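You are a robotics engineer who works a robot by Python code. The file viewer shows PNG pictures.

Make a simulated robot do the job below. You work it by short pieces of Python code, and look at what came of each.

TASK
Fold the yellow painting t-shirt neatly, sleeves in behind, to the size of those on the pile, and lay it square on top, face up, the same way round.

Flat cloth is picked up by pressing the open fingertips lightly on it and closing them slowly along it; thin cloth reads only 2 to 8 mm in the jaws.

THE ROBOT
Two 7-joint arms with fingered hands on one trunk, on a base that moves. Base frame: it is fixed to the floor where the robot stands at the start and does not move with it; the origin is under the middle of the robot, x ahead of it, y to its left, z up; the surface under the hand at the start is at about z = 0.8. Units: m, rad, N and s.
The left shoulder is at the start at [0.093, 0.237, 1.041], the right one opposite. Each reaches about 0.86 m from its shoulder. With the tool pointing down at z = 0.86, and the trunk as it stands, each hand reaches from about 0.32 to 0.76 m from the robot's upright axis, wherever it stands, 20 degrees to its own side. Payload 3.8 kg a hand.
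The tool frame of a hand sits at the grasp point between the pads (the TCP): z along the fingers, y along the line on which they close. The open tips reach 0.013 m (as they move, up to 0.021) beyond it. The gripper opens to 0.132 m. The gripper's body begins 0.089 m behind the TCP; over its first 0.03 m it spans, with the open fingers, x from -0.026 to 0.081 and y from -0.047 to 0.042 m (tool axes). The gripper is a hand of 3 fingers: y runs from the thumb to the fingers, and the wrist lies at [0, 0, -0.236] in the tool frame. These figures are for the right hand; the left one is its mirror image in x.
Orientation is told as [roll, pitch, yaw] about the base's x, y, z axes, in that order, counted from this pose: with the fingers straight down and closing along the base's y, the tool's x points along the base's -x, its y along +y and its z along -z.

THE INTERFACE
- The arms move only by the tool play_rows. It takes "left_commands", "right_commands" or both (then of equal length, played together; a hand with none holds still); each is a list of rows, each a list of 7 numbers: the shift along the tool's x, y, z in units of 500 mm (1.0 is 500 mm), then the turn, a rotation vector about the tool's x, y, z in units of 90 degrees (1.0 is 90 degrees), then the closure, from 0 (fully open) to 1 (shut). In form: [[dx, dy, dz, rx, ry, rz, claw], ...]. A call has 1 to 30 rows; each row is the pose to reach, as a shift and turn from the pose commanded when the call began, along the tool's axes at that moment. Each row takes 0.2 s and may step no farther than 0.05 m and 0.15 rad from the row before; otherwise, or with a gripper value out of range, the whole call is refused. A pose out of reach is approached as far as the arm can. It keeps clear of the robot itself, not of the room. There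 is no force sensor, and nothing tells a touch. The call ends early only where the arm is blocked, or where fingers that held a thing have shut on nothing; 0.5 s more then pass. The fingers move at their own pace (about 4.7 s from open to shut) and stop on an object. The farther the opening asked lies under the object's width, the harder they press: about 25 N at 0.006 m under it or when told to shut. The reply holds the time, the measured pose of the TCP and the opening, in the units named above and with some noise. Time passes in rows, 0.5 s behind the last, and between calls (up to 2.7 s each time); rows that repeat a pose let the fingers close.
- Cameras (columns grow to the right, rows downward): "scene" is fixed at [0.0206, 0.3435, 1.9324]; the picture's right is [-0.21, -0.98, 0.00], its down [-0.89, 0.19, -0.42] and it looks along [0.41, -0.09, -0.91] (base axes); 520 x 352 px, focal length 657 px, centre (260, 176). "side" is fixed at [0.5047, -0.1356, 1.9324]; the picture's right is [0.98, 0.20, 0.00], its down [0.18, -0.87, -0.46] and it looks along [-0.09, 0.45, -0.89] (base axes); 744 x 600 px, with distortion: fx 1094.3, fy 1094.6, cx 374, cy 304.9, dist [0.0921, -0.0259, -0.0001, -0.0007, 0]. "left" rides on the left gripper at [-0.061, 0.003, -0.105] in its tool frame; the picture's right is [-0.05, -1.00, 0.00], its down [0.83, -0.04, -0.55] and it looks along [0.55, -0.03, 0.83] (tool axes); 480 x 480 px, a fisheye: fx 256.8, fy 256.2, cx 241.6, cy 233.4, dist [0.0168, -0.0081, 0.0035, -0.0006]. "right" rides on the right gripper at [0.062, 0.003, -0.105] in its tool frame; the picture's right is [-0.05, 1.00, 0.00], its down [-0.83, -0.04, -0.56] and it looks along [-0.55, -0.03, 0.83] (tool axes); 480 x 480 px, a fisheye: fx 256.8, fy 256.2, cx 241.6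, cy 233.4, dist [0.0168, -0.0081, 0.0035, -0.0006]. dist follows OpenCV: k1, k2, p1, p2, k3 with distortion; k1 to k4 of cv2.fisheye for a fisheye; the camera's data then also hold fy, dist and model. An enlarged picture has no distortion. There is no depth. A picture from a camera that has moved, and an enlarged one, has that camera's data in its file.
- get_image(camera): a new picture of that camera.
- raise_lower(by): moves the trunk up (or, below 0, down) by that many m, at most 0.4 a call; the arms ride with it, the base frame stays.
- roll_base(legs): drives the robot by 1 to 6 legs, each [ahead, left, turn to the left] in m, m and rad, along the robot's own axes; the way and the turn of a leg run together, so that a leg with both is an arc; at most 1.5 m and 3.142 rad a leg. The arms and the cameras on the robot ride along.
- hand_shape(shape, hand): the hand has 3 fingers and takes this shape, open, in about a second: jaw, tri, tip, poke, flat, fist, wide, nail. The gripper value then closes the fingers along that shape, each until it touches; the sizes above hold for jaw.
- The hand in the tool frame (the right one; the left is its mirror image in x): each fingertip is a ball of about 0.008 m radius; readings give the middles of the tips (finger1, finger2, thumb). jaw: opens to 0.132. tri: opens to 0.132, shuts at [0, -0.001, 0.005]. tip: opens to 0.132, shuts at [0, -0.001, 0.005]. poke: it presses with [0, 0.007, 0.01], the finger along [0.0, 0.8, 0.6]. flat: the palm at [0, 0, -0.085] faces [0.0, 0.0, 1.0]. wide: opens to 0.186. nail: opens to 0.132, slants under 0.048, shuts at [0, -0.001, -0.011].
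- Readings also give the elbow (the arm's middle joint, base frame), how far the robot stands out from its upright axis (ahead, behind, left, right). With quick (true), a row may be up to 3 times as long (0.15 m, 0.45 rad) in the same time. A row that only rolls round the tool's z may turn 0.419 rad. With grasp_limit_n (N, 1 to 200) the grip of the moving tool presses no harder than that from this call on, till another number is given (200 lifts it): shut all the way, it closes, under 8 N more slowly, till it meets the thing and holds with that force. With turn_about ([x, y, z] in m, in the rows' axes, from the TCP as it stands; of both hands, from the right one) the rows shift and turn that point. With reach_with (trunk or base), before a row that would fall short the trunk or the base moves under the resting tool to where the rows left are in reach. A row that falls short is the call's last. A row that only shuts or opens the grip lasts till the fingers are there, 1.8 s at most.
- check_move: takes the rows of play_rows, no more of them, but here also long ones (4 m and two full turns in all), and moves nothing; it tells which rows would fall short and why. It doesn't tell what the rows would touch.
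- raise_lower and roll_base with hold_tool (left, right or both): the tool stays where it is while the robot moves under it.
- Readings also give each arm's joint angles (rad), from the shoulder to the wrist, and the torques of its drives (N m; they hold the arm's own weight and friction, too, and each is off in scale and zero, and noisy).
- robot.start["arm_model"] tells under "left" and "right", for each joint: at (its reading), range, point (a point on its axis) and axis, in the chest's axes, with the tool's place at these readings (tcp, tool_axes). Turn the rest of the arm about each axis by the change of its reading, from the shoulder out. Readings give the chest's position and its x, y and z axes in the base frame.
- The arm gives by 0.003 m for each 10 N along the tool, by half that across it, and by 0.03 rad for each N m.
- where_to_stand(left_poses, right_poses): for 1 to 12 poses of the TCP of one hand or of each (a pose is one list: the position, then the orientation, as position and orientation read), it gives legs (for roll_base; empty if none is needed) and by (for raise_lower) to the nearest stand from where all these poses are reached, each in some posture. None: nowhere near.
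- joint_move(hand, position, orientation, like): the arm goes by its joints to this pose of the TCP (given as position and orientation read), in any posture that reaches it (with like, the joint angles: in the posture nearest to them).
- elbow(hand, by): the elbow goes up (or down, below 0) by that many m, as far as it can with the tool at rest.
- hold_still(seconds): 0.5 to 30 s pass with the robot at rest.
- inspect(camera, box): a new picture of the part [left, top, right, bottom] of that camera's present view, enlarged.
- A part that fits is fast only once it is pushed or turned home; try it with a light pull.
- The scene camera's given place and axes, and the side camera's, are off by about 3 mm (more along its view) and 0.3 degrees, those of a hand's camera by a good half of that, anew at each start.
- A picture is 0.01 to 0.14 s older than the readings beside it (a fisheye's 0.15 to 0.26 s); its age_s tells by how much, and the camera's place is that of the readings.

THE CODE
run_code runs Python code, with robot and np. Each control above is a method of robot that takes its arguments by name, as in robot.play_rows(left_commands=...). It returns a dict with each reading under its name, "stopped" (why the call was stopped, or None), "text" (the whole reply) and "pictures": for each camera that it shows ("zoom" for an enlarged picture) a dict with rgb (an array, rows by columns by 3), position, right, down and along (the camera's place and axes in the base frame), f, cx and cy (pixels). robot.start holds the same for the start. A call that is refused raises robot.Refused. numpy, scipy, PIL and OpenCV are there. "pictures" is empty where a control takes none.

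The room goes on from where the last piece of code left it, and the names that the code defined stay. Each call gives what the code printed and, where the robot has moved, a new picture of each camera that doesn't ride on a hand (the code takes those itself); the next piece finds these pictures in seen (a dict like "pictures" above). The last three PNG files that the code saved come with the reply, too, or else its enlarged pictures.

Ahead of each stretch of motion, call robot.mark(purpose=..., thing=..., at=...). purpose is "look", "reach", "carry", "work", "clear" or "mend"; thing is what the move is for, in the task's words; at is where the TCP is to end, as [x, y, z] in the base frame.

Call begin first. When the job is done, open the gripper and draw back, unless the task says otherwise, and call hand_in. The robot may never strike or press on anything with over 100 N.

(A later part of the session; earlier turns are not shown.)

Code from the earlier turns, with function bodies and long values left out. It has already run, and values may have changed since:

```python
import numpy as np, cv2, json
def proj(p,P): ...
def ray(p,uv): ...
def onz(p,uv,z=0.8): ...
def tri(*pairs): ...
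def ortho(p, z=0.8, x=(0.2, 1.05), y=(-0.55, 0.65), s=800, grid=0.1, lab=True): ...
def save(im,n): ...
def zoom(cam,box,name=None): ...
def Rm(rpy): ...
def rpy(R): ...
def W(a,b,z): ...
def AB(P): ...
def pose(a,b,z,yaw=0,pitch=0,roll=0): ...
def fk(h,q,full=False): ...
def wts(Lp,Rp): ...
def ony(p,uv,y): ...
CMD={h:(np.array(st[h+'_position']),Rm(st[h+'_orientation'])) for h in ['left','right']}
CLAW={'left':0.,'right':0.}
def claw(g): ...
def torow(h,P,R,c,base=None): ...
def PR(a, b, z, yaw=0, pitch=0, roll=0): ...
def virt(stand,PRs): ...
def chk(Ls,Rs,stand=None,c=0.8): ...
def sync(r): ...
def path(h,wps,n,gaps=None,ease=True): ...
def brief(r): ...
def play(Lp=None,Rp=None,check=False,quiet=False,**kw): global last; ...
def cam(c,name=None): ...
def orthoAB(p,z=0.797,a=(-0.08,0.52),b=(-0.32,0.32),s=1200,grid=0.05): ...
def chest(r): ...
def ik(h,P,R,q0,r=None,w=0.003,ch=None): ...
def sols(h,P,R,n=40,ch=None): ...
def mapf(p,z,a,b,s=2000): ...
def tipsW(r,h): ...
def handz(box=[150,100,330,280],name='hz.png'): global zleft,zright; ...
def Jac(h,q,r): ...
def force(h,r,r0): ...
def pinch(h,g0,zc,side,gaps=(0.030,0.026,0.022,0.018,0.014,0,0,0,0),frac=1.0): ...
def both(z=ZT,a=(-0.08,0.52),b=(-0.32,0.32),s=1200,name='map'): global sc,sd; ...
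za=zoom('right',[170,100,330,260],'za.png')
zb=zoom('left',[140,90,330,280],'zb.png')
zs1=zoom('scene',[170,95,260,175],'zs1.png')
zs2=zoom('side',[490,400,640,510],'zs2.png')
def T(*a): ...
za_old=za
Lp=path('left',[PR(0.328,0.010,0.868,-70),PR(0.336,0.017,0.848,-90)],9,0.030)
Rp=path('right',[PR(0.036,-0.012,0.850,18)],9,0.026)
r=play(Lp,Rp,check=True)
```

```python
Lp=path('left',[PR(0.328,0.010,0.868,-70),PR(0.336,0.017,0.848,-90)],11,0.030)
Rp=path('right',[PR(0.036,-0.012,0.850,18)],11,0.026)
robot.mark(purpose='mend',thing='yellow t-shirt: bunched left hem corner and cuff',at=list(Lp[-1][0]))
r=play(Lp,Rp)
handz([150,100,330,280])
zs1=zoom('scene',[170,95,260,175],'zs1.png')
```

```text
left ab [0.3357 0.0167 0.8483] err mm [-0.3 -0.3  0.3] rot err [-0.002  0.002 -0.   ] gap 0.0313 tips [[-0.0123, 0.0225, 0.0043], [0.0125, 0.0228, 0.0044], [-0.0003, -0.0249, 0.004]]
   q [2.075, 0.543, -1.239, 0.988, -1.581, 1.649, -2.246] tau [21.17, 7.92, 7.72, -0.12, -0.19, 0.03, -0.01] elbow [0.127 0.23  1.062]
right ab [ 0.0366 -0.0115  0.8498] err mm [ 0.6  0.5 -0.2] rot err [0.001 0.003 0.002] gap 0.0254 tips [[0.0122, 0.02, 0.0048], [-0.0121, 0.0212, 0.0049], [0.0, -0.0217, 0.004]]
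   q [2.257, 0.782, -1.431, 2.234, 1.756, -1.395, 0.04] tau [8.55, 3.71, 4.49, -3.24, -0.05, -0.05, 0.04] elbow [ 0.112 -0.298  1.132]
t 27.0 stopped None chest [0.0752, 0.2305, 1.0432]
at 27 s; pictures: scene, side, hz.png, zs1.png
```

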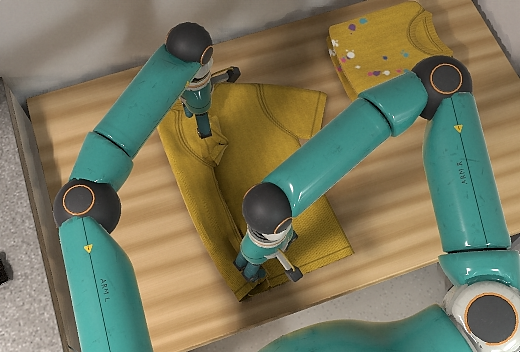

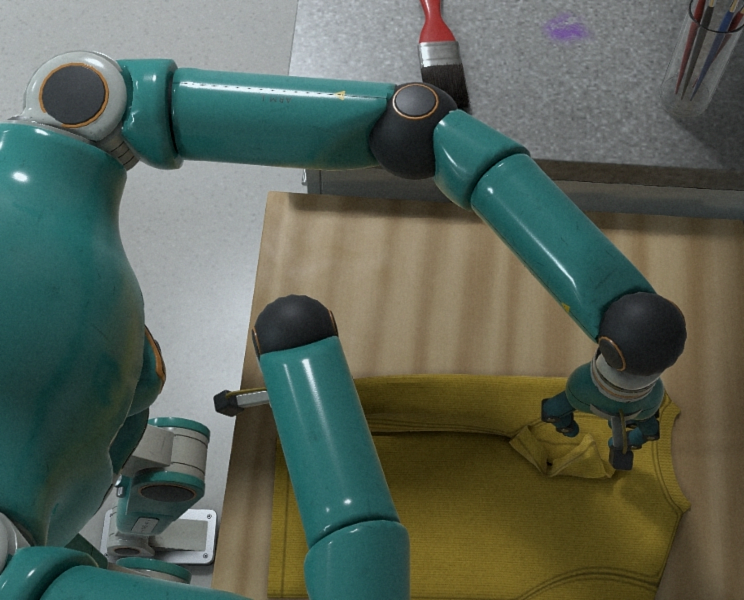

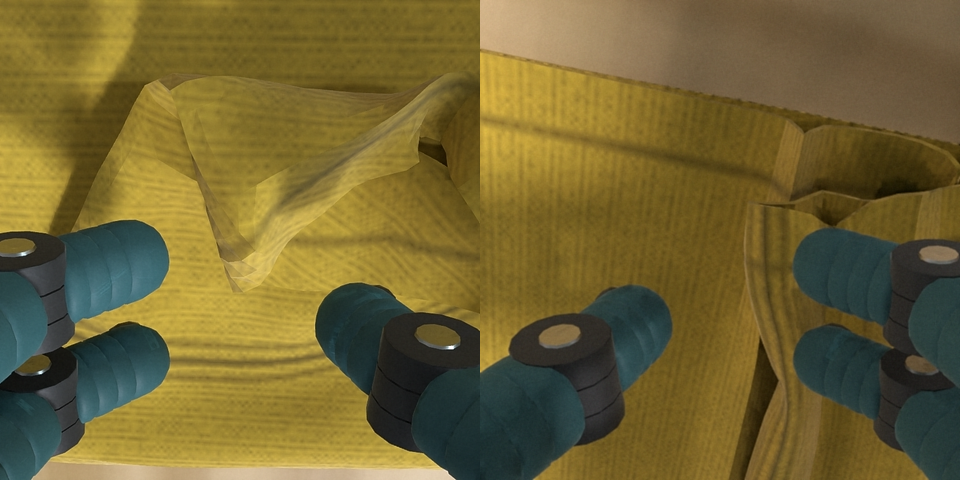

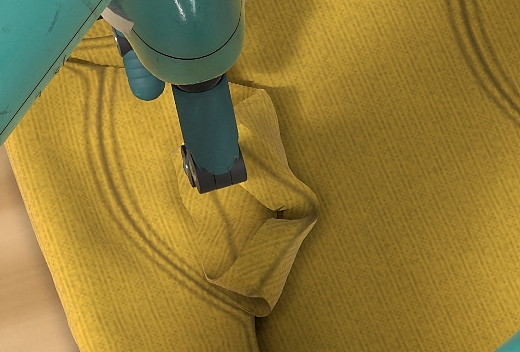

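```python
print('cuff tip',T((zb,(130,215)),(zleft,(237,291))),T((zb,(152,208)),(zleft,(245,255))))
print('top fold',T((zb,(243,72)),(zleft,(150,83))))
print('hem corner',T((za_old,(160,272)),(zright,(748-480,203))))
print('pleat',T((za_old,(183,197)),(zright,(805-480,133))))
print('V',T((za_old,(240,270)),(zright,(832-480,225))))
for z_ in [0.81,0.82,0.83]: print(z_,AB(onz(zright,(268,203),z_)).round(3),AB(onz(zright,(266,280),z_)).round(3),AB(onz(zright,(298,378),z_)).round(3))
zs3=zoom('scene',[215,240,295,310],'zs3.png')
```

```text
cuff tip (array([0.3371, 0.029 , 0.8088]), array([0.0007, 0.0007])) (array([0.3347, 0.0237, 0.799 ]), array([0.0017, 0.0017]))
top fold (array([ 0.3587, -0.0205,  0.8074]), array([0.0012, 0.0012]))
hem corner (array([ 0.0236, -0.0081,  0.8113]), array([0.0001, 0.0001]))
pleat (array([ 3.800e-03, -4.000e-04,  8.126e-01]), array([0.0001, 0.0001]))
V (array([0.0226, 0.0131, 0.8144]), array([0.0002, 0.0002]))
0.81 [ 0.024 -0.008  0.81 ] [ 0.044 -0.003  0.81 ] [0.073 0.016 0.81 ]
0.82 [ 0.021 -0.009  0.82 ] [ 0.04  -0.004  0.82 ] [0.066 0.013 0.82 ]
0.83 [ 0.018 -0.011  0.83 ] [ 0.035 -0.006  0.83 ] [0.06 0.01 0.83]
at 27 s; pictures: zs3.png
```

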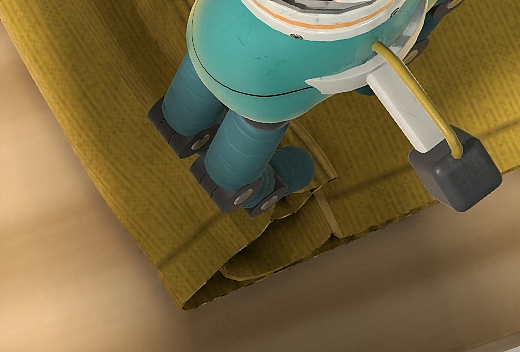

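```python
def seq(h,*parts):
    """parts: callables that build rows from the current CMD; chained"""
    sv=CMD[h];sc_=CLAW[h];out=[]
    for f in parts:
        p=f();out+=p;CMD[h]=(np.array(p[-1][0]),np.array(p[-1][1]));CLAW[h]=p[-1][2]
    CMD[h]=sv;CLAW[h]=sc_;return out
Lp=seq('left',lambda:path('left',[PR(0.336,0.016,0.8205,-90)],4),lambda:pinch('left',0.031,0.8205,0,gaps=(0.026,0.022,0.018,0.014,0,0,0,0)))
Rp=seq('right',lambda:path('right',[PR(0.039,-0.017,0.821,18)],4),lambda:pinch('right',0.026,0.821,+1,gaps=(0.026,0.022,0.018,0.014,0,0,0,0),frac=0.8))
robot.mark(purpose='mend',thing='yellow t-shirt: pinch the cuff tip and the hem corner',at=list(Lp[-1][0]))
r=play(Lp,Rp)
handz([150,100,330,280])
```

```text
left ab [0.3354 0.0161 0.8215] err mm [-0.6  0.1  1. ] rot err [-0.002  0.002  0.002] gap 0.0045 tips [[-0.0119, 0.0059, 0.0036], [0.0121, 0.0036, 0.0016], [-0.0001, -0.0041, 0.0013]]
   q [2.035, 0.534, -1.253, 0.997, -1.602, 1.607, -2.239] tau [20.5, 7.16, 7.67, -0.34, -0.1, 0.1, 0.0] elbow [0.128 0.232 1.048]
right ab [ 0.037  -0.0083  0.8215] err mm [0.8 0.3 0.5] rot err [ 0.     0.002 -0.   ] gap 0.0 tips [[0.0121, 0.0076, 0.0045], [-0.012, 0.0046, 0.0061], [0.0002, -0.0047, 0.0049]]
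   q [2.206, 0.749, -1.473, 2.231, 1.672, -1.37, 0.061] tau [8.15, 2.96, 3.64, -2.56, -0.2, -0.02, 0.09] elbow [ 0.118 -0.292  1.113]
t 30.4 stopped None chest [0.0751, 0.2305, 1.0432]
at 31 s; pictures: scene, side, hz.png
```

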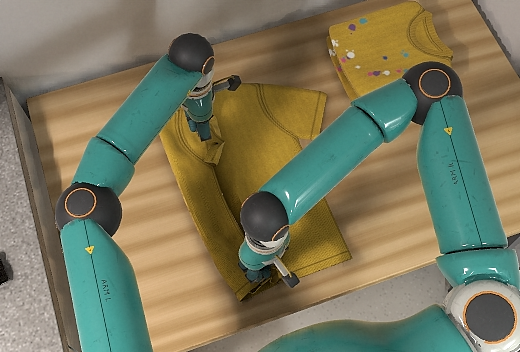

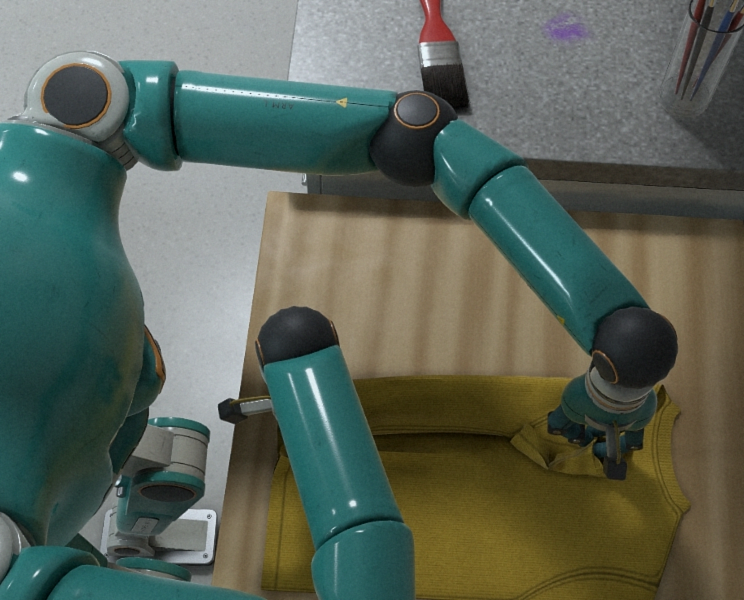

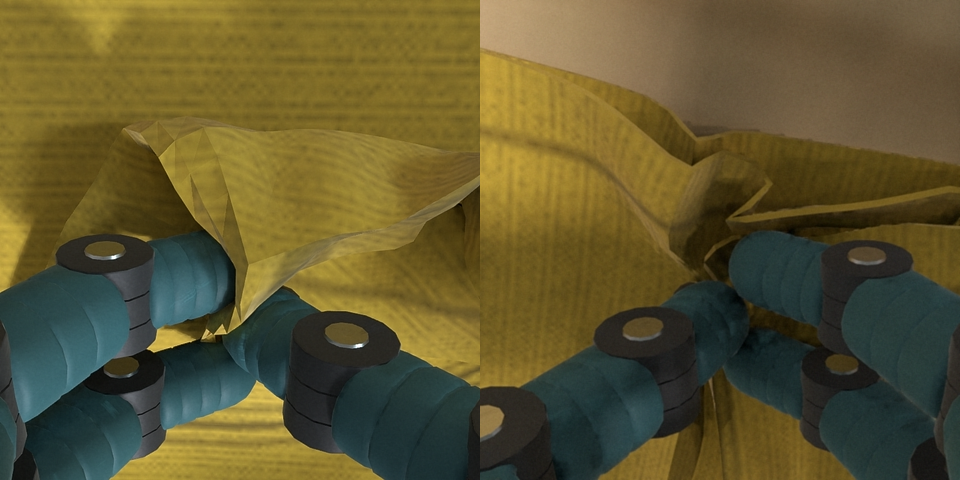

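```python
Lp=path('left',[PR(0.335,0.005,0.843,-90),PR(0.334,-0.020,0.853,-90),PR(0.333,-0.042,0.847,-90)],8)
Rp=path('right',[PR(0.034,0.002,0.846,14)],8)
robot.mark(purpose='mend',thing='yellow t-shirt: unroll the cuff, lift the hem corner',at=list(Lp[-1][0]))
r=play(Lp,Rp)
handz([110,80,370,340])
zs3=zoom('scene',[195,220,365,320],'zs3.png')
zs1=zoom('scene',[160,85,280,175],'zs1.png')
```

```text
left ab [ 0.3323 -0.0425  0.8478] err mm [-0.7 -0.5  0.8] rot err [-0.001  0.004 -0.   ] gap 0.0 tips [[-0.0124, 0.006, 0.0044], [0.0127, -0.0019, -0.0002], [0.0, -0.0017, 0.0013]]
   q [2.126, 0.358, -1.25, 0.782, -1.588, 1.641, -2.258] tau [20.37, 8.31, 6.53, -0.13, -0.11, 0.0, 0.09] elbow [0.121 0.168 1.064]
right ab [0.0341 0.0024 0.8466] err mm [0.1 0.4 0.6] rot err [-0.001  0.002 -0.002] gap 0.0 tips [[0.0118, 0.0028, 0.0043], [-0.0125, 0.0015, 0.0043], [0.0002, -0.0033, 0.0018]]
   q [2.265, 0.73, -1.445, 2.203, 1.749, -1.384, 0.133] tau [8.64, 3.25, 4.48, -3.14, -0.13, -0.01, 0.04] elbow [ 0.115 -0.281  1.133]
t 32.8 stopped None chest [0.075, 0.2306, 1.0441]
at 33 s; pictures: scene, side, hz.png, zs3.png, zs1.png
```

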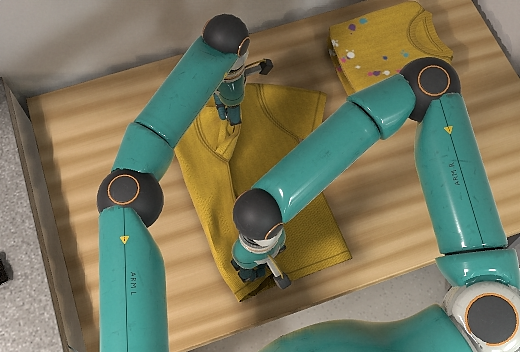

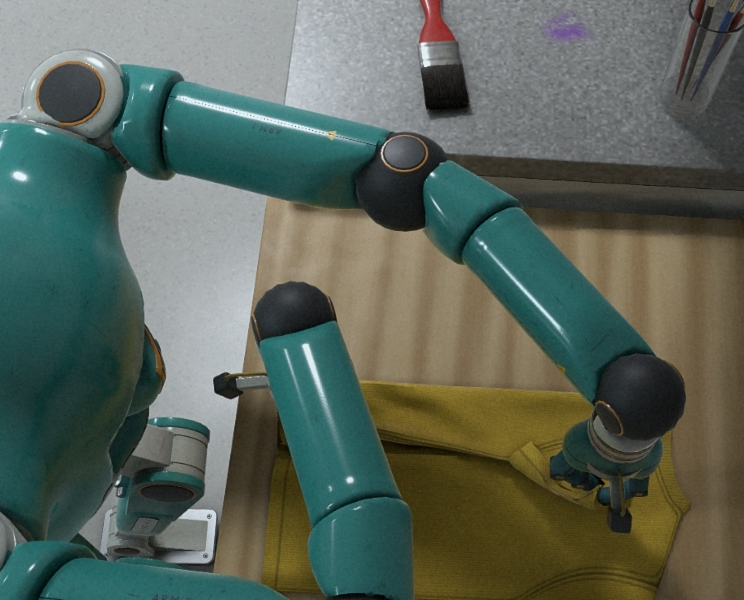

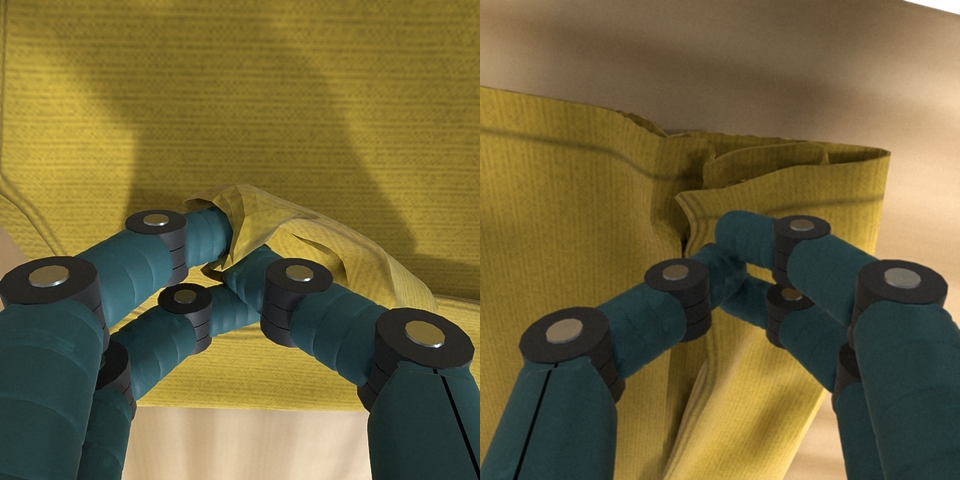

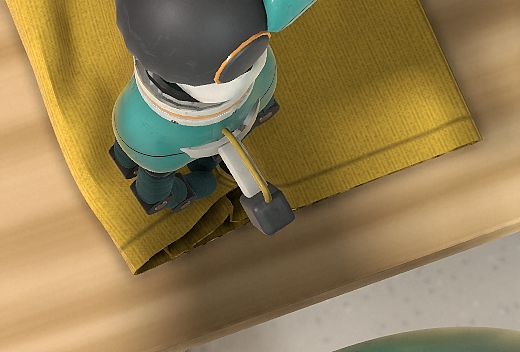

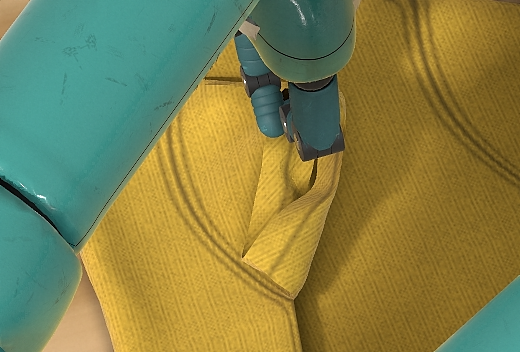

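```python
Lp=path('left',[PR(0.333,-0.01,0.895,-90),PR(0.333,0.06,0.945,-90),PR(0.333,0.125,0.958,-90)],13)
Rp=path('right',[PR(0.030,0.012,0.885,8),PR(0.025,0.040,0.905,0)],13,0.045)
r=play(Lp,Rp,check=True)
if 'every row' in r['text']:
    robot.mark(purpose='mend',thing='yellow t-shirt: raise the left flap to straighten it',at=list(Lp[-1][0]))
    r=play(Lp,Rp)
    handz([60,60,400,400])
    both()
```

```text
every row is in reach

left ab [0.3331 0.1248 0.9584] err mm [ 0.1 -0.2  0.4] rot err [ 0.    -0.002 -0.003] gap 0.0 tips [[-0.0124, 0.006, 0.0044], [0.0127, -0.0019, -0.0002], [0.0, -0.0017, 0.0013]]
   q [2.197, 0.833, -1.227, 1.114, -1.454, 1.805, -2.351] tau [19.04, 6.04, 7.98, -0.96, -0.2, 0.12, -0.03] elbow [0.109 0.31  1.122]
right ab [0.0248 0.0403 0.9055] err mm [-0.2  0.3  0.5] rot err [-0.     0.002  0.005] gap 0.0459 tips [[0.0117, 0.0293, 0.0048], [-0.0114, 0.0311, 0.0052], [-0.0005, -0.0324, 0.004]]
   q [2.396, 0.648, -1.358, 2.082, 1.909, -1.445, 0.365] tau [8.27, 4.78, 4.47, -3.91, -0.16, 0.04, 0.05] elbow [ 0.107 -0.246  1.169]
t 36.4 stopped None chest [0.0753, 0.2303, 1.0429]
at 37 s; pictures: scene, side, hz.png, map_scene.png, map_side.png
```

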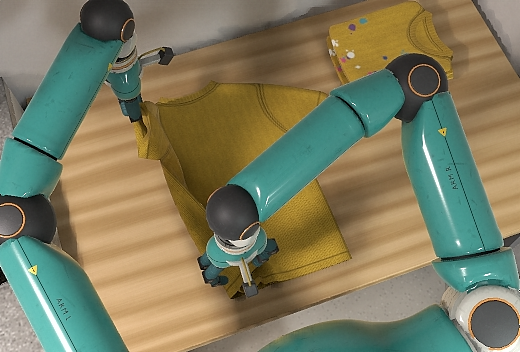

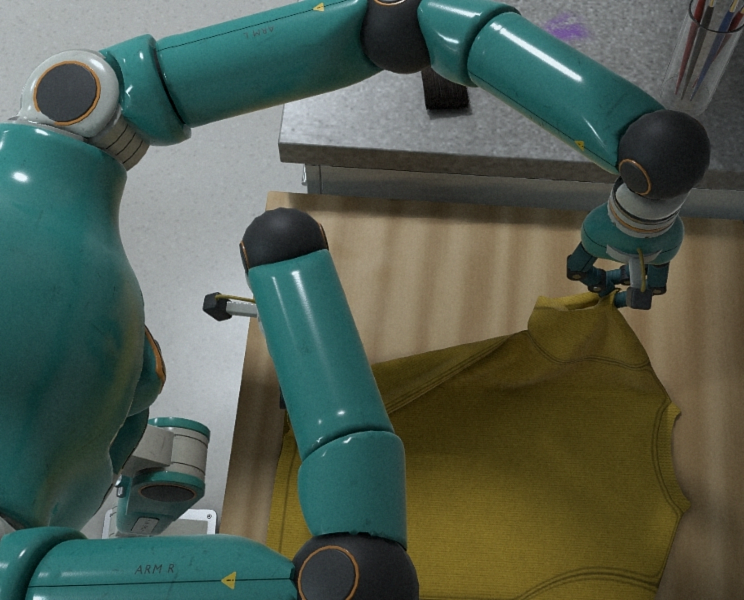

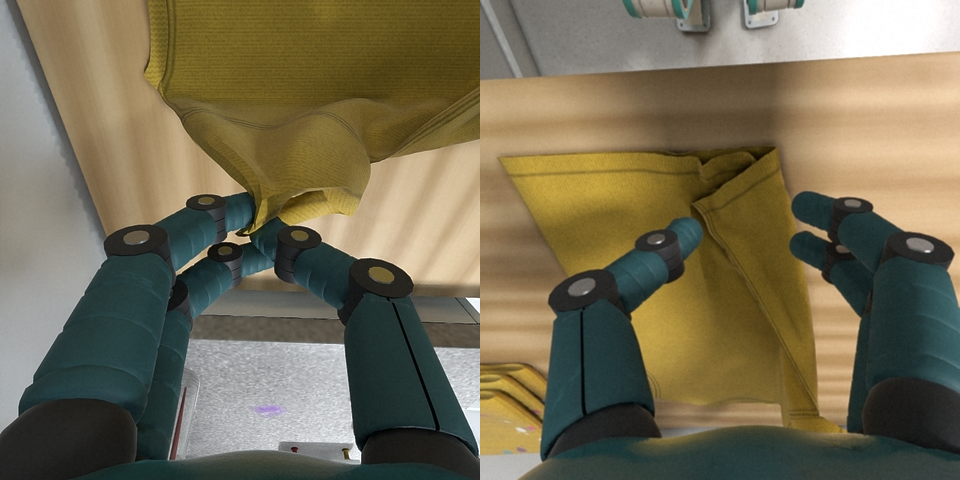

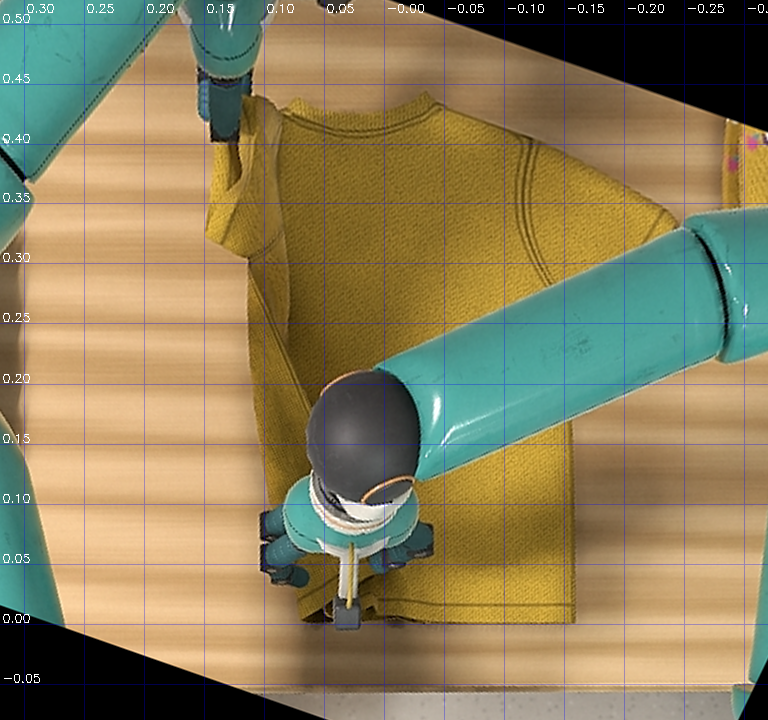

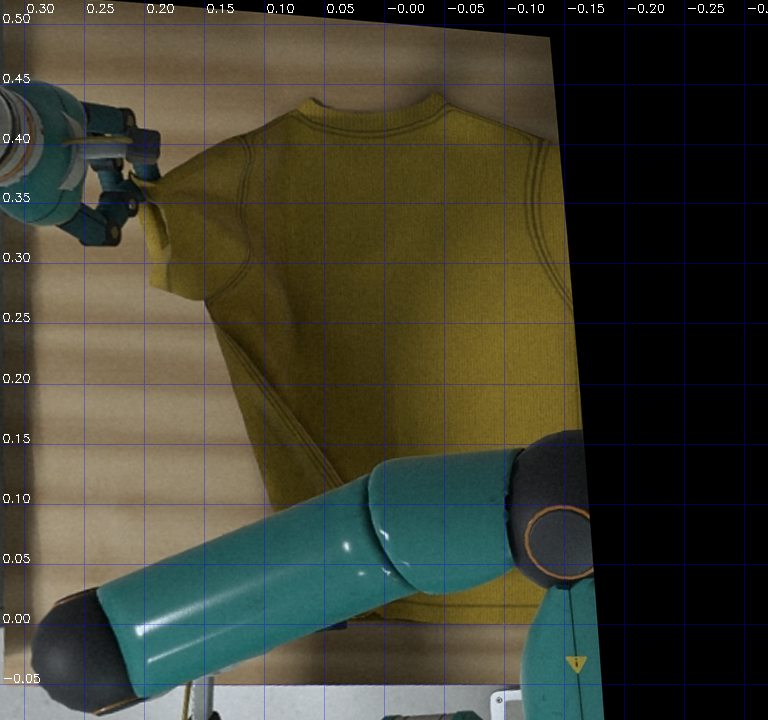

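```python
za=zoom('right',[170,130,310,270],'za.png')
zs3=zoom('scene',[175,170,330,315],'zs3.png')
zs2=zoom('side',[340,300,560,460],'zs2.png')
```

```text
at 37 s; pictures: za.png, zs3.png, zs2.png
```

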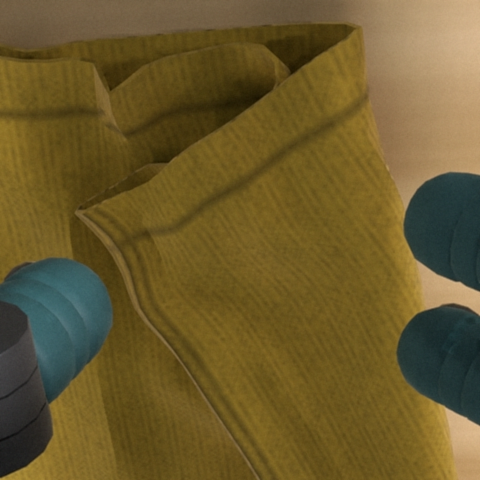

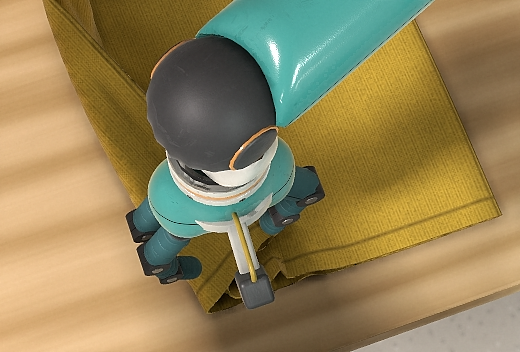

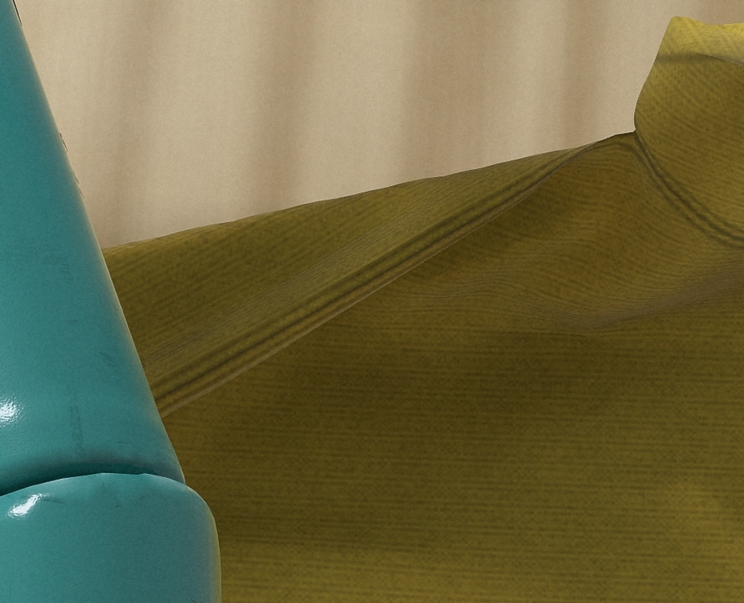

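```python
def on_line(p,uv,q,uv1,uv2):
    o,d=ray(p,uv);o2,d1=ray(q,uv1);_,d2=ray(q,uv2);n=np.cross(d1,d2);return o+d*((o2-o)@n)/(d@n)
for uv in [(77,212),(120,265),(140,315),(200,390),(262,480)]:
    print(uv,AB(on_line(za,uv,zs2,(160,416),(520,200))).round(4),AB(onz(za,uv,0.812)).round(3))
for uv in [(45,0),(100,50),(148,95)]:
    print(uv,AB(on_line(zs3,uv,zs2,(160,416),(520,200))).round(4))
print(AB(onz(za,(361,26),0.805)),AB(onz(zs3,(210,314),0.805)),AB(onz(zs3,(500,214),0.80)))
```

```text
(77, 212) [ 0.0558 -0.0083  0.7929] [ 0.048 -0.004  0.812]
(120, 265) [0.0717 0.0024 0.796 ] [0.064 0.005 0.812]
(140, 315) [0.0838 0.0078 0.8049] [0.08  0.009 0.812]
(200, 390) [0.1079 0.0238 0.8102] [0.107 0.024 0.812]
(262, 480) [0.1365 0.0414 0.8198] [0.144 0.041 0.812]
(45, 0) [0.2516 0.1116 0.8602]
(100, 50) [0.2064 0.0841 0.8441]
(148, 95) [0.1665 0.0604 0.8287]
[0.00654799 0.07002372 0.805     ] [2.86881645e-04 6.76567057e-02 8.05000000e-01] [ 0.00184333 -0.15835975  0.8       ]
at 37 s; pictures: none, as the robot has not moved
```

```python
def TH_(a,bth,z,g): return PR(a,bth+g/2+0.009,z)
Rp=seq('right',lambda:path('right',[PR(0.11,0.070,0.880),TH_(0.15,0.022,0.845,0.09),TH_(0.15,0.024,0.824,0.09)],11,0.09),
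               lambda:path('right',[TH_(0.146,0.045,0.824,0.086),TH_(0.13,0.064,0.831,0.075),TH_(0.10,0.070,0.842,0.065)],8,np.linspace(0.087,0.065,8)))
r=play(None,Rp,check=True)
if 'every row' in r['text']:
    robot.mark(purpose='mend',thing='yellow t-shirt: raise the left hem corner',at=list(Rp[-1][0]))
    r=play(None,Rp)
    za=zoom('right',[110,70,370,330],'za.png')
    zs3=zoom('scene',[145,150,330,315],'zs3.png')
```

```text
every row is in reach

left ab [0.3326 0.1248 0.9584] err mm [-0.4 -0.2  0.4] rot err [ 0.     0.    -0.002] gap 0.0 tips [[-0.0124, 0.006, 0.0044], [0.0127, -0.0019, -0.0002], [0.0, -0.0017, 0.0013]]
   q [2.189, 0.833, -1.227, 1.117, -1.454, 1.799, -2.351] tau [19.21, 5.86, 7.72, -0.65, -0.17, 0.02, 0.02] elbow [0.109 0.31  1.124]
right ab [0.1001 0.1121 0.8421] err mm [0.1 0.6 0.1] rot err [0.002 0.002 0.005] gap 0.0644 tips [[0.0128, 0.0405, 0.0053], [-0.0122, 0.0401, 0.0045], [-0.0002, -0.0422, 0.0041]]
   q [2.286, 0.426, -1.468, 1.679, 1.768, -1.412, 0.147] tau [9.64, 5.07, 4.92, -3.59, -0.14, 0.02, 0.0] elbow [ 0.116 -0.185  1.119]
t 40.9 stopped None chest [0.0747, 0.2303, 1.0453]
at 41 s; pictures: scene, side, za.png, zs3.png
```

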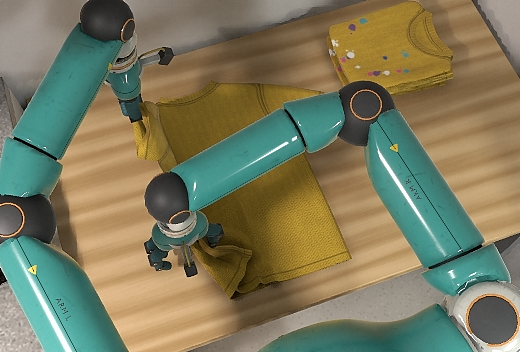

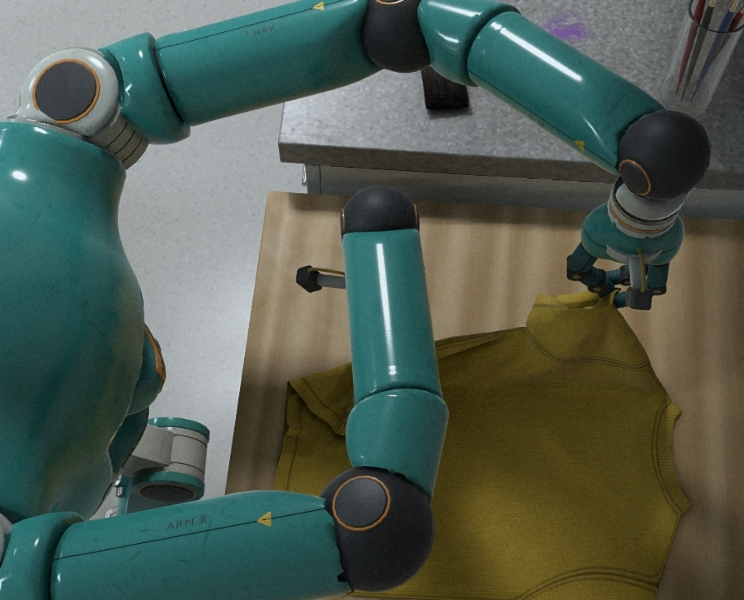

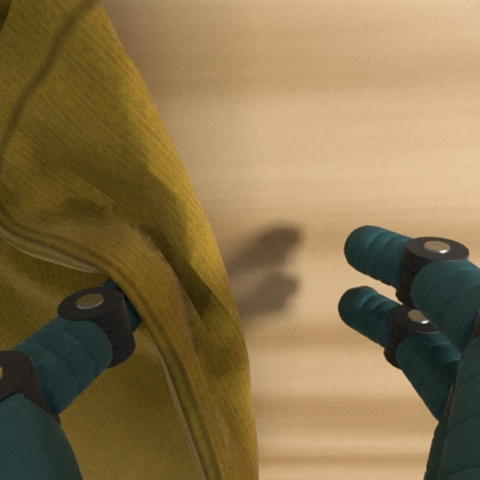

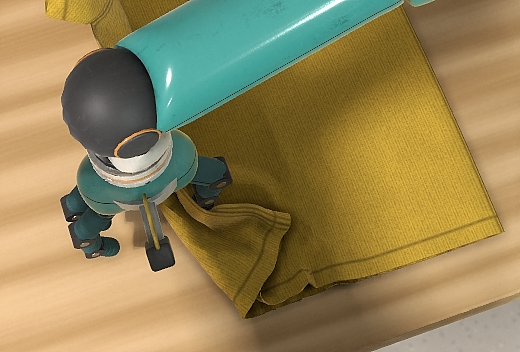

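```python
Rp=path('right',[TH_(0.07,0.086,0.848,0.052),TH_(0.045,0.098,0.852,0.04)],7,np.linspace(0.061,0.04,7))
robot.mark(purpose='mend',thing='yellow t-shirt: raise the left hem corner',at=list(Rp[-1][0]))
r=play(None,Rp)
za=zoom('right',[110,70,370,330],'za.png')
zs3=zoom('scene',[145,180,330,330],'zs3.png')
```

```text
left ab [0.3328 0.1246 0.9586] err mm [-0.2 -0.4  0.6] rot err [ 0.    -0.002 -0.002] gap 0.0 tips [[-0.0124, 0.006, 0.0044], [0.0127, -0.0019, -0.0002], [0.0, -0.0017, 0.0013]]
   q [2.199, 0.833, -1.225, 1.115, -1.454, 1.806, -2.349] tau [18.92, 6.45, 7.84, -0.72, -0.12, 0.06, 0.04] elbow [0.109 0.311 1.122]
right ab [0.0454 0.1269 0.8521] err mm [ 0.4 -0.1  0.1] rot err [0.002 0.002 0.005] gap 0.0369 tips [[0.0128, 0.0259, 0.0055], [-0.0119, 0.0258, 0.0043], [0.0002, -0.0253, 0.0038]]
   q [2.351, 0.372, -1.443, 1.773, 1.799, -1.401, 0.309] tau [8.83, 5.99, 4.92, -3.7, -0.08, -0.02, -0.03] elbow [ 0.11  -0.162  1.132]
t 43.0 stopped None chest [0.0755, 0.2304, 1.0423]
at 43 s; pictures: scene, side, za.png, zs3.png
```

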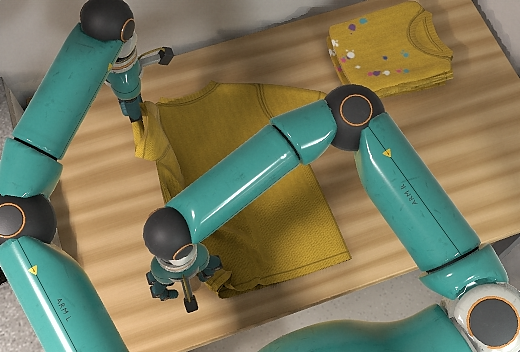

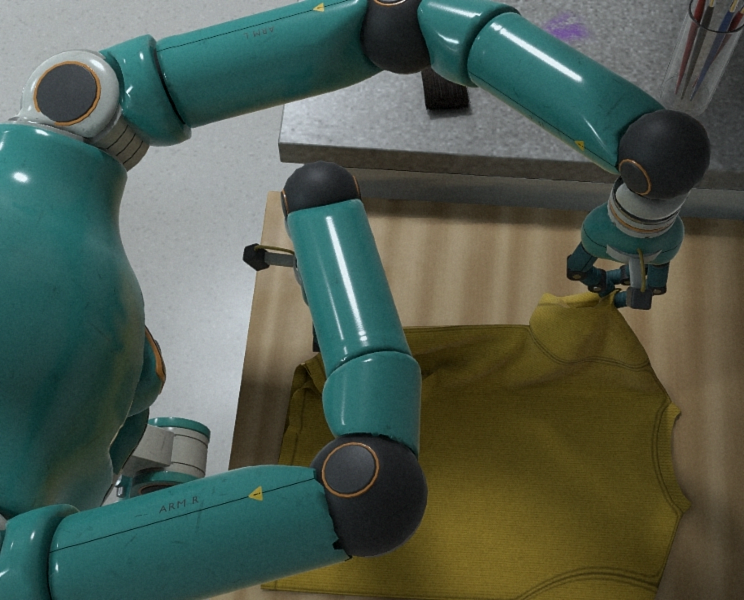

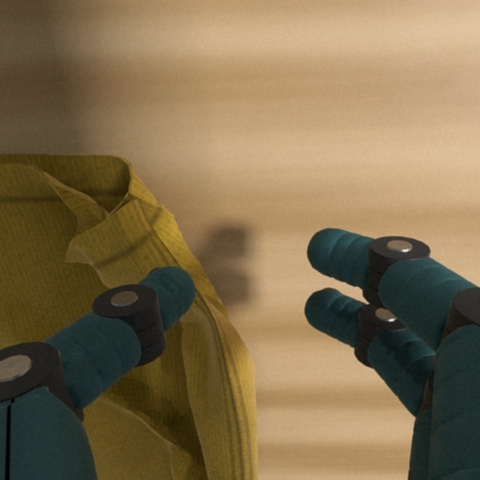

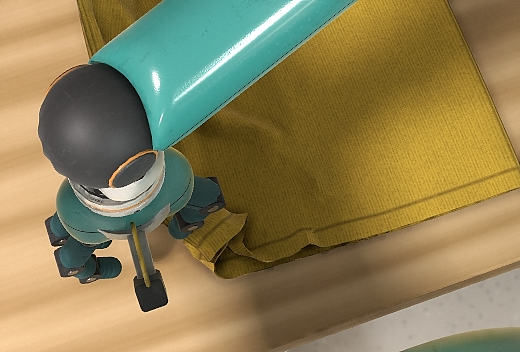

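```python
print('corner',T((za,(66,259)),(zs3,(247,214))))
print('fold',T((za,(126,160)),(zs3,(220,279))))
print('kink',T((za,(130,195)),(zs3,(214,264))))
print('inner',T((za,(108,213)),(zs3,(232,246))))
zb=zoom('right',[130,140,240,250],'zb.png')
zs2=zoom('side',[275,340,355,430],'zs2.png')
zs4=zoom('scene',[195,255,270,305],'zs4.png')
```

```text
corner (array([0.0468, 0.0528, 0.8158]), array([0.0018, 0.0018]))
fold (array([0.0096, 0.0856, 0.808 ]), array([0.0028, 0.0028]))
kink (array([0.0191, 0.0874, 0.82  ]), array([0.0031, 0.0031]))
inner (array([0.0319, 0.0702, 0.8017]), array([0.0025, 0.0025]))
at 43 s; pictures: zb.png, zs2.png, zs4.png
```

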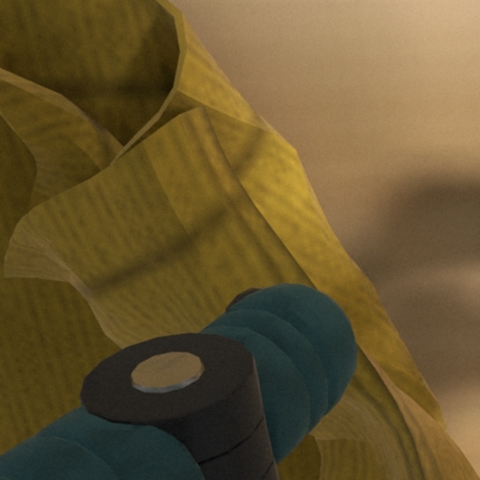

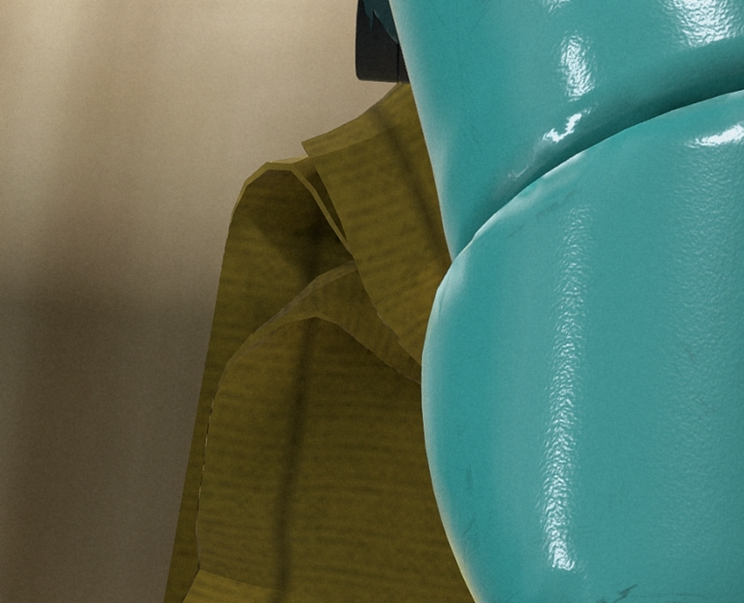

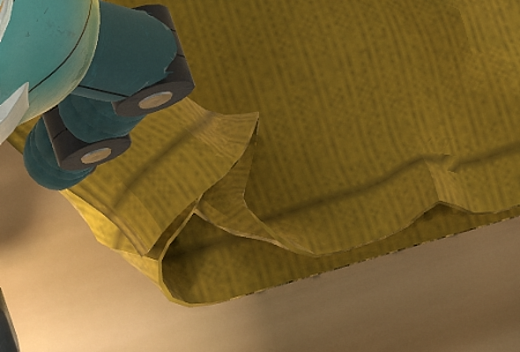

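```python
Rp=path('right',[PR(0.048,0.105,0.866,-35),PR(0.051,0.072,0.858,-75),PR(0.052,0.065,0.842,-90)],15,0.036)
r=play(None,Rp,check=True)
if 'every row' in r['text']:
    robot.mark(purpose='mend',thing='yellow t-shirt: pinch the left hem corner',at=list(Rp[-1][0]))
    r=play(None,Rp)
    za2=zoom('right',[150,100,330,280],'za.png')
```

```text
every row is in reach

left ab [0.3327 0.1246 0.9584] err mm [-0.3 -0.4  0.4] rot err [ 0.    -0.002 -0.003] gap 0.0 tips [[-0.0124, 0.006, 0.0044], [0.0127, -0.0019, -0.0002], [0.0, -0.0017, 0.0013]]
   q [2.194, 0.833, -1.227, 1.115, -1.454, 1.803, -2.349] tau [19.57, 6.46, 8.04, -0.74, -0.1, 0.07, 0.02] elbow [0.109 0.31  1.123]
right ab [0.0518 0.0651 0.8418] err mm [-0.2  0.1 -0.2] rot err [ 0.002 -0.002 -0.003] gap 0.0362 tips [[0.0128, 0.0259, 0.0055], [-0.0119, 0.0258, 0.0043], [-0.0002, -0.0268, 0.0037]]
   q [2.421, 0.555, -1.593, 1.977, 1.833, -1.244, 1.873] tau [8.94, 5.12, 4.77, -4.37, -0.12, -0.11, -0.01] elbow [ 0.108 -0.216  1.166]
t 46.8 stopped None chest [0.0749, 0.2305, 1.044]
at 47 s; pictures: scene, side, za.png
```

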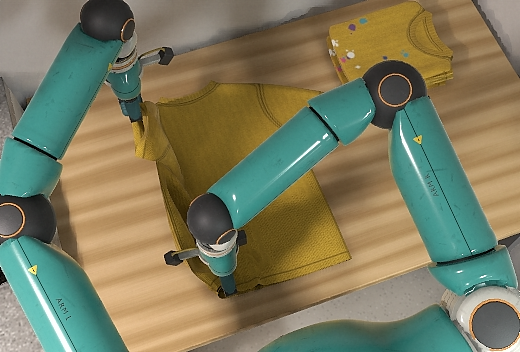

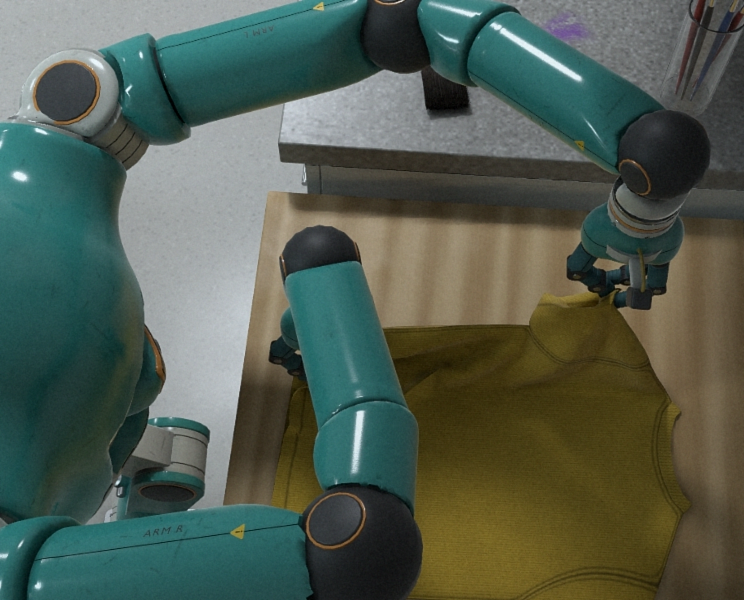

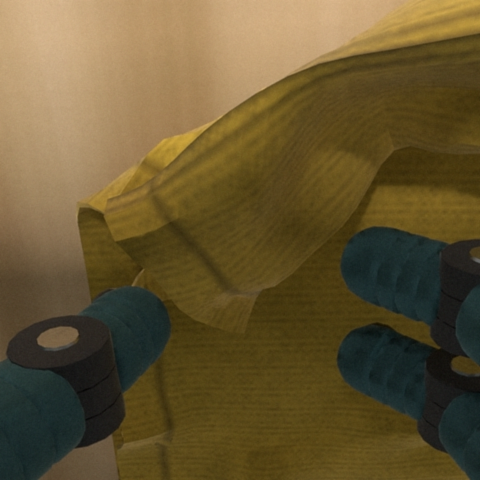

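```python
print('true corner',T((za2,(108,203)),(za,(130,195))),T((za2,(108,203)),(zb,(178,92))),T((za2,(108,203)),(zs2,(302,143))))
print('corner b',T((za2,(113,240)),(zb,(198,108))))
print('pleat tip',T((za2,(245,333)),(zb,(5,275))))
print('hemline at seam',T((za2,(151,190)),(zb,(248,198))))
for uv in [(151,185),(215,135),(290,82),(380,52),(470,40)]:
    print(uv,AB(on_line(za2,uv,za,(165,235),(222,330))).round(3),AB(onz(za2,uv,0.825)).round(3))
save(orthoAB(cam('right'),0.822,a=(-0.03,0.17),b=(0.0,0.2),s=3000,grid=0.02),'o.png')
```

```text
true corner (array([0.023 , 0.0857, 0.8175]), array([0.0006, 0.0006])) (array([0.0229, 0.0855, 0.8168]), array([0.0006, 0.0006])) (array([0.0204, 0.084 , 0.8135]), array([0.0016, 0.0016]))
corner b (array([0.0241, 0.0854, 0.8253]), array([0.0056, 0.0056]))
pleat tip (array([0.0513, 0.0497, 0.8139]), array([0.0018, 0.0018]))
hemline at seam (array([0.0347, 0.0935, 0.8284]), array([0.0026, 0.0026]))
(151, 185) [0.027 0.078 0.782] [0.034 0.091 0.825]
(215, 135) [0.047 0.096 0.807] [0.048 0.1   0.825]
(290, 82) [0.063 0.108 0.822] [0.063 0.109 0.825]
(380, 52) [0.083 0.111 0.809] [0.08  0.113 0.825]
(470, 40) [0.114 0.108 0.77 ] [0.096 0.114 0.825]
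at 47 s; pictures: o.png
```

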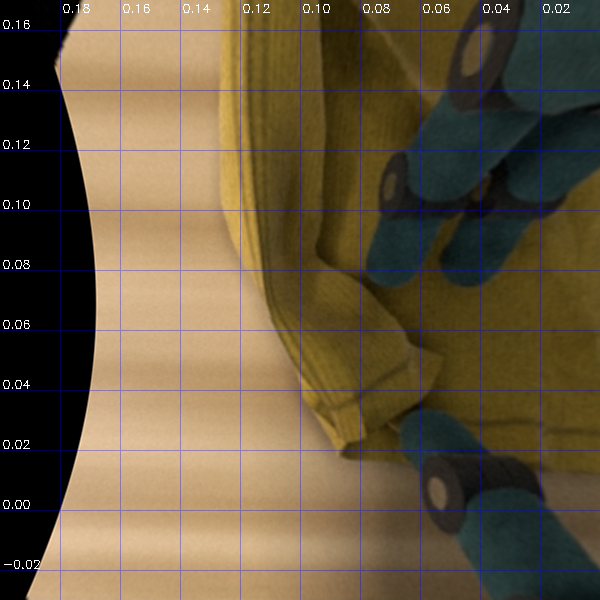

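```python
Rp=path('right',[PR(0.053,0.078,0.856,-65),PR(0.055,0.100,0.858,-5),PR(0.056,0.106,0.846,24)],18,0.026)
r=play(None,Rp,check=True)
if 'every row' in r['text']:
    robot.mark(purpose='mend',thing='yellow t-shirt: pinch the left hem corner',at=list(Rp[-1][0]))
    r=play(None,Rp)
    za3=zoom('right',[150,100,330,280],'za.png')
```

```text
every row is in reach

left ab [0.3328 0.1248 0.9583] err mm [-0.2 -0.2  0.3] rot err [ 0.     0.    -0.002] gap 0.0 tips [[-0.0124, 0.006, 0.0044], [0.0127, -0.0019, -0.0002], [0.0, -0.0017, 0.0013]]
   q [2.199, 0.833, -1.225, 1.115, -1.454, 1.806, -2.349] tau [19.27, 6.33, 7.95, -0.71, -0.1, 0.07, 0.01] elbow [0.109 0.311 1.122]
right ab [0.0566 0.1062 0.8457] err mm [ 0.6  0.2 -0.3] rot err [ 0.    -0.004  0.003] gap 0.0263 tips [[0.0118, 0.0209, 0.0044], [-0.0122, 0.0216, 0.0054], [-0.0001, -0.0218, 0.0043]]
   q [2.306, 0.431, -1.433, 1.827, 1.759, -1.421, -0.119] tau [9.03, 5.79, 5.2, -2.77, -0.18, -0.06, 0.01] elbow [ 0.117 -0.185  1.121]
t 50.9 stopped None chest [0.0758, 0.2306, 1.042]
at 51 s; pictures: scene, side, za.png
```

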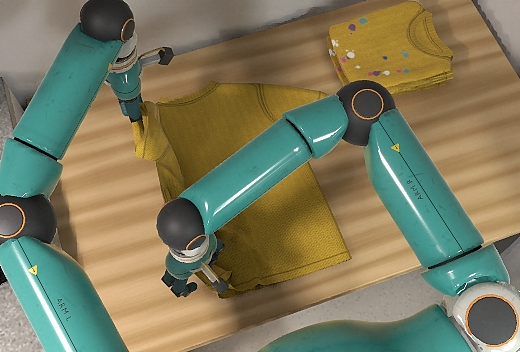

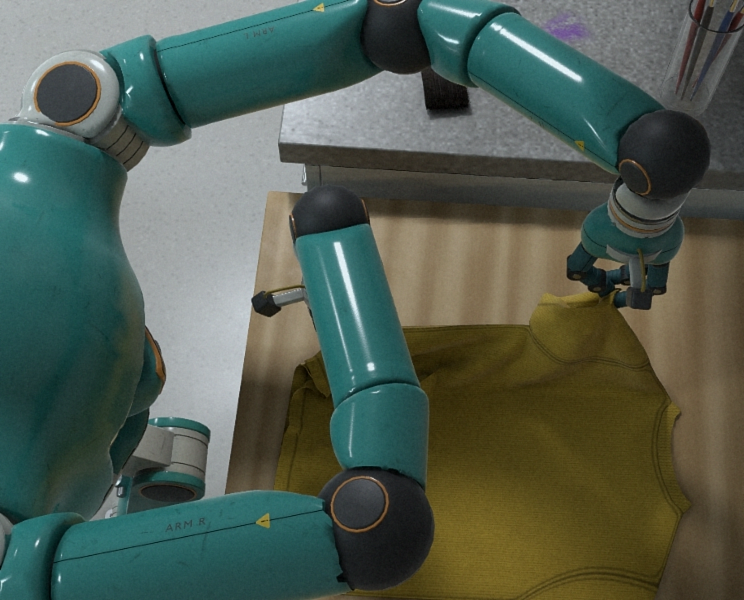

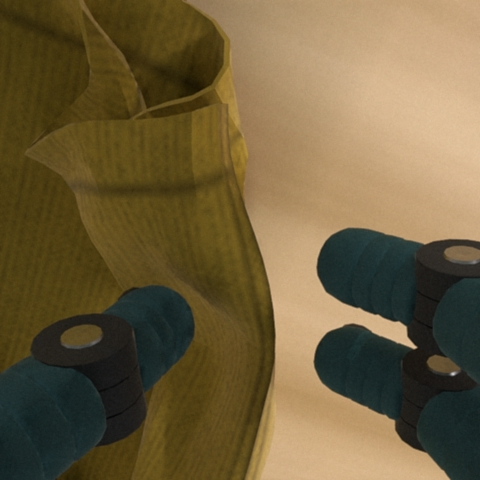

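```python
print('corner',T((za2,(108,203)),(za3,(226,105))))
print('hemline',T((za2,(151,190)),(za3,(224,178))))
print('tip',T((za2,(245,333)),(za3,(25,152))))
for uv in [(215,135),(255,105),(290,82),(335,62)]:
    print(uv,AB(on_line(za2,uv,za3,(232,195),(272,330))).round(4))
```

```text
corner (array([0.0237, 0.0887, 0.8247]), array([0.0017, 0.0017]))
hemline (array([0.0348, 0.0931, 0.8327]), array([0.0012, 0.0012]))
tip (array([0.0504, 0.0513, 0.8171]), array([0.0018, 0.0018]))
(215, 135) [0.0543 0.1234 0.9298]
(255, 105) [0.0555 0.1246 0.9326]
(290, 82) [0.0561 0.1255 0.9353]
(335, 62) [0.0565 0.1262 0.939 ]
at 51 s; pictures: none, as the robot has not moved
```

```python
Rp=seq('right',lambda:path('right',[PR(0.048,0.101,0.826,24)],3),lambda:pinch('right',0.026,0.826,-1,gaps=(0.021,0.016,0,0,0,0,0),frac=0.5))
robot.mark(purpose='mend',thing='yellow t-shirt: pinch the left hem corner',at=list(Rp[-1][0]))
r=play(None,Rp)
za3=zoom('right',[150,100,330,280],'za.png')
```

```text
left ab [0.3328 0.1247 0.9583] err mm [-0.2 -0.3  0.3] rot err [ 0.     0.    -0.002] gap 0.0 tips [[-0.0124, 0.006, 0.0044], [0.0127, -0.0019, -0.0002], [0.0, -0.0017, 0.0013]]
   q [2.199, 0.833, -1.225, 1.115, -1.454, 1.806, -2.349] tau [19.37, 6.45, 7.94, -0.81, -0.11, 0.07, 0.03] elbow [0.109 0.311 1.122]
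right ab [0.0509 0.0966 0.826 ] err mm [0.6 0.6 0. ] rot err [ 0.002 -0.003  0.002] gap 0.0 tips [[0.0124, 0.0046, 0.0078], [-0.0111, 0.0064, 0.0074], [0.0001, -0.0069, 0.0056]]
   q [2.271, 0.443, -1.459, 1.88, 1.716, -1.395, -0.084] tau [9.43, 4.26, 5.03, -2.83, -0.09, -0.05, 0.05] elbow [ 0.12  -0.191  1.11 ]
t 53.3 stopped None chest [0.0757, 0.2305, 1.042]
at 53 s; pictures: scene, side, za.png
```

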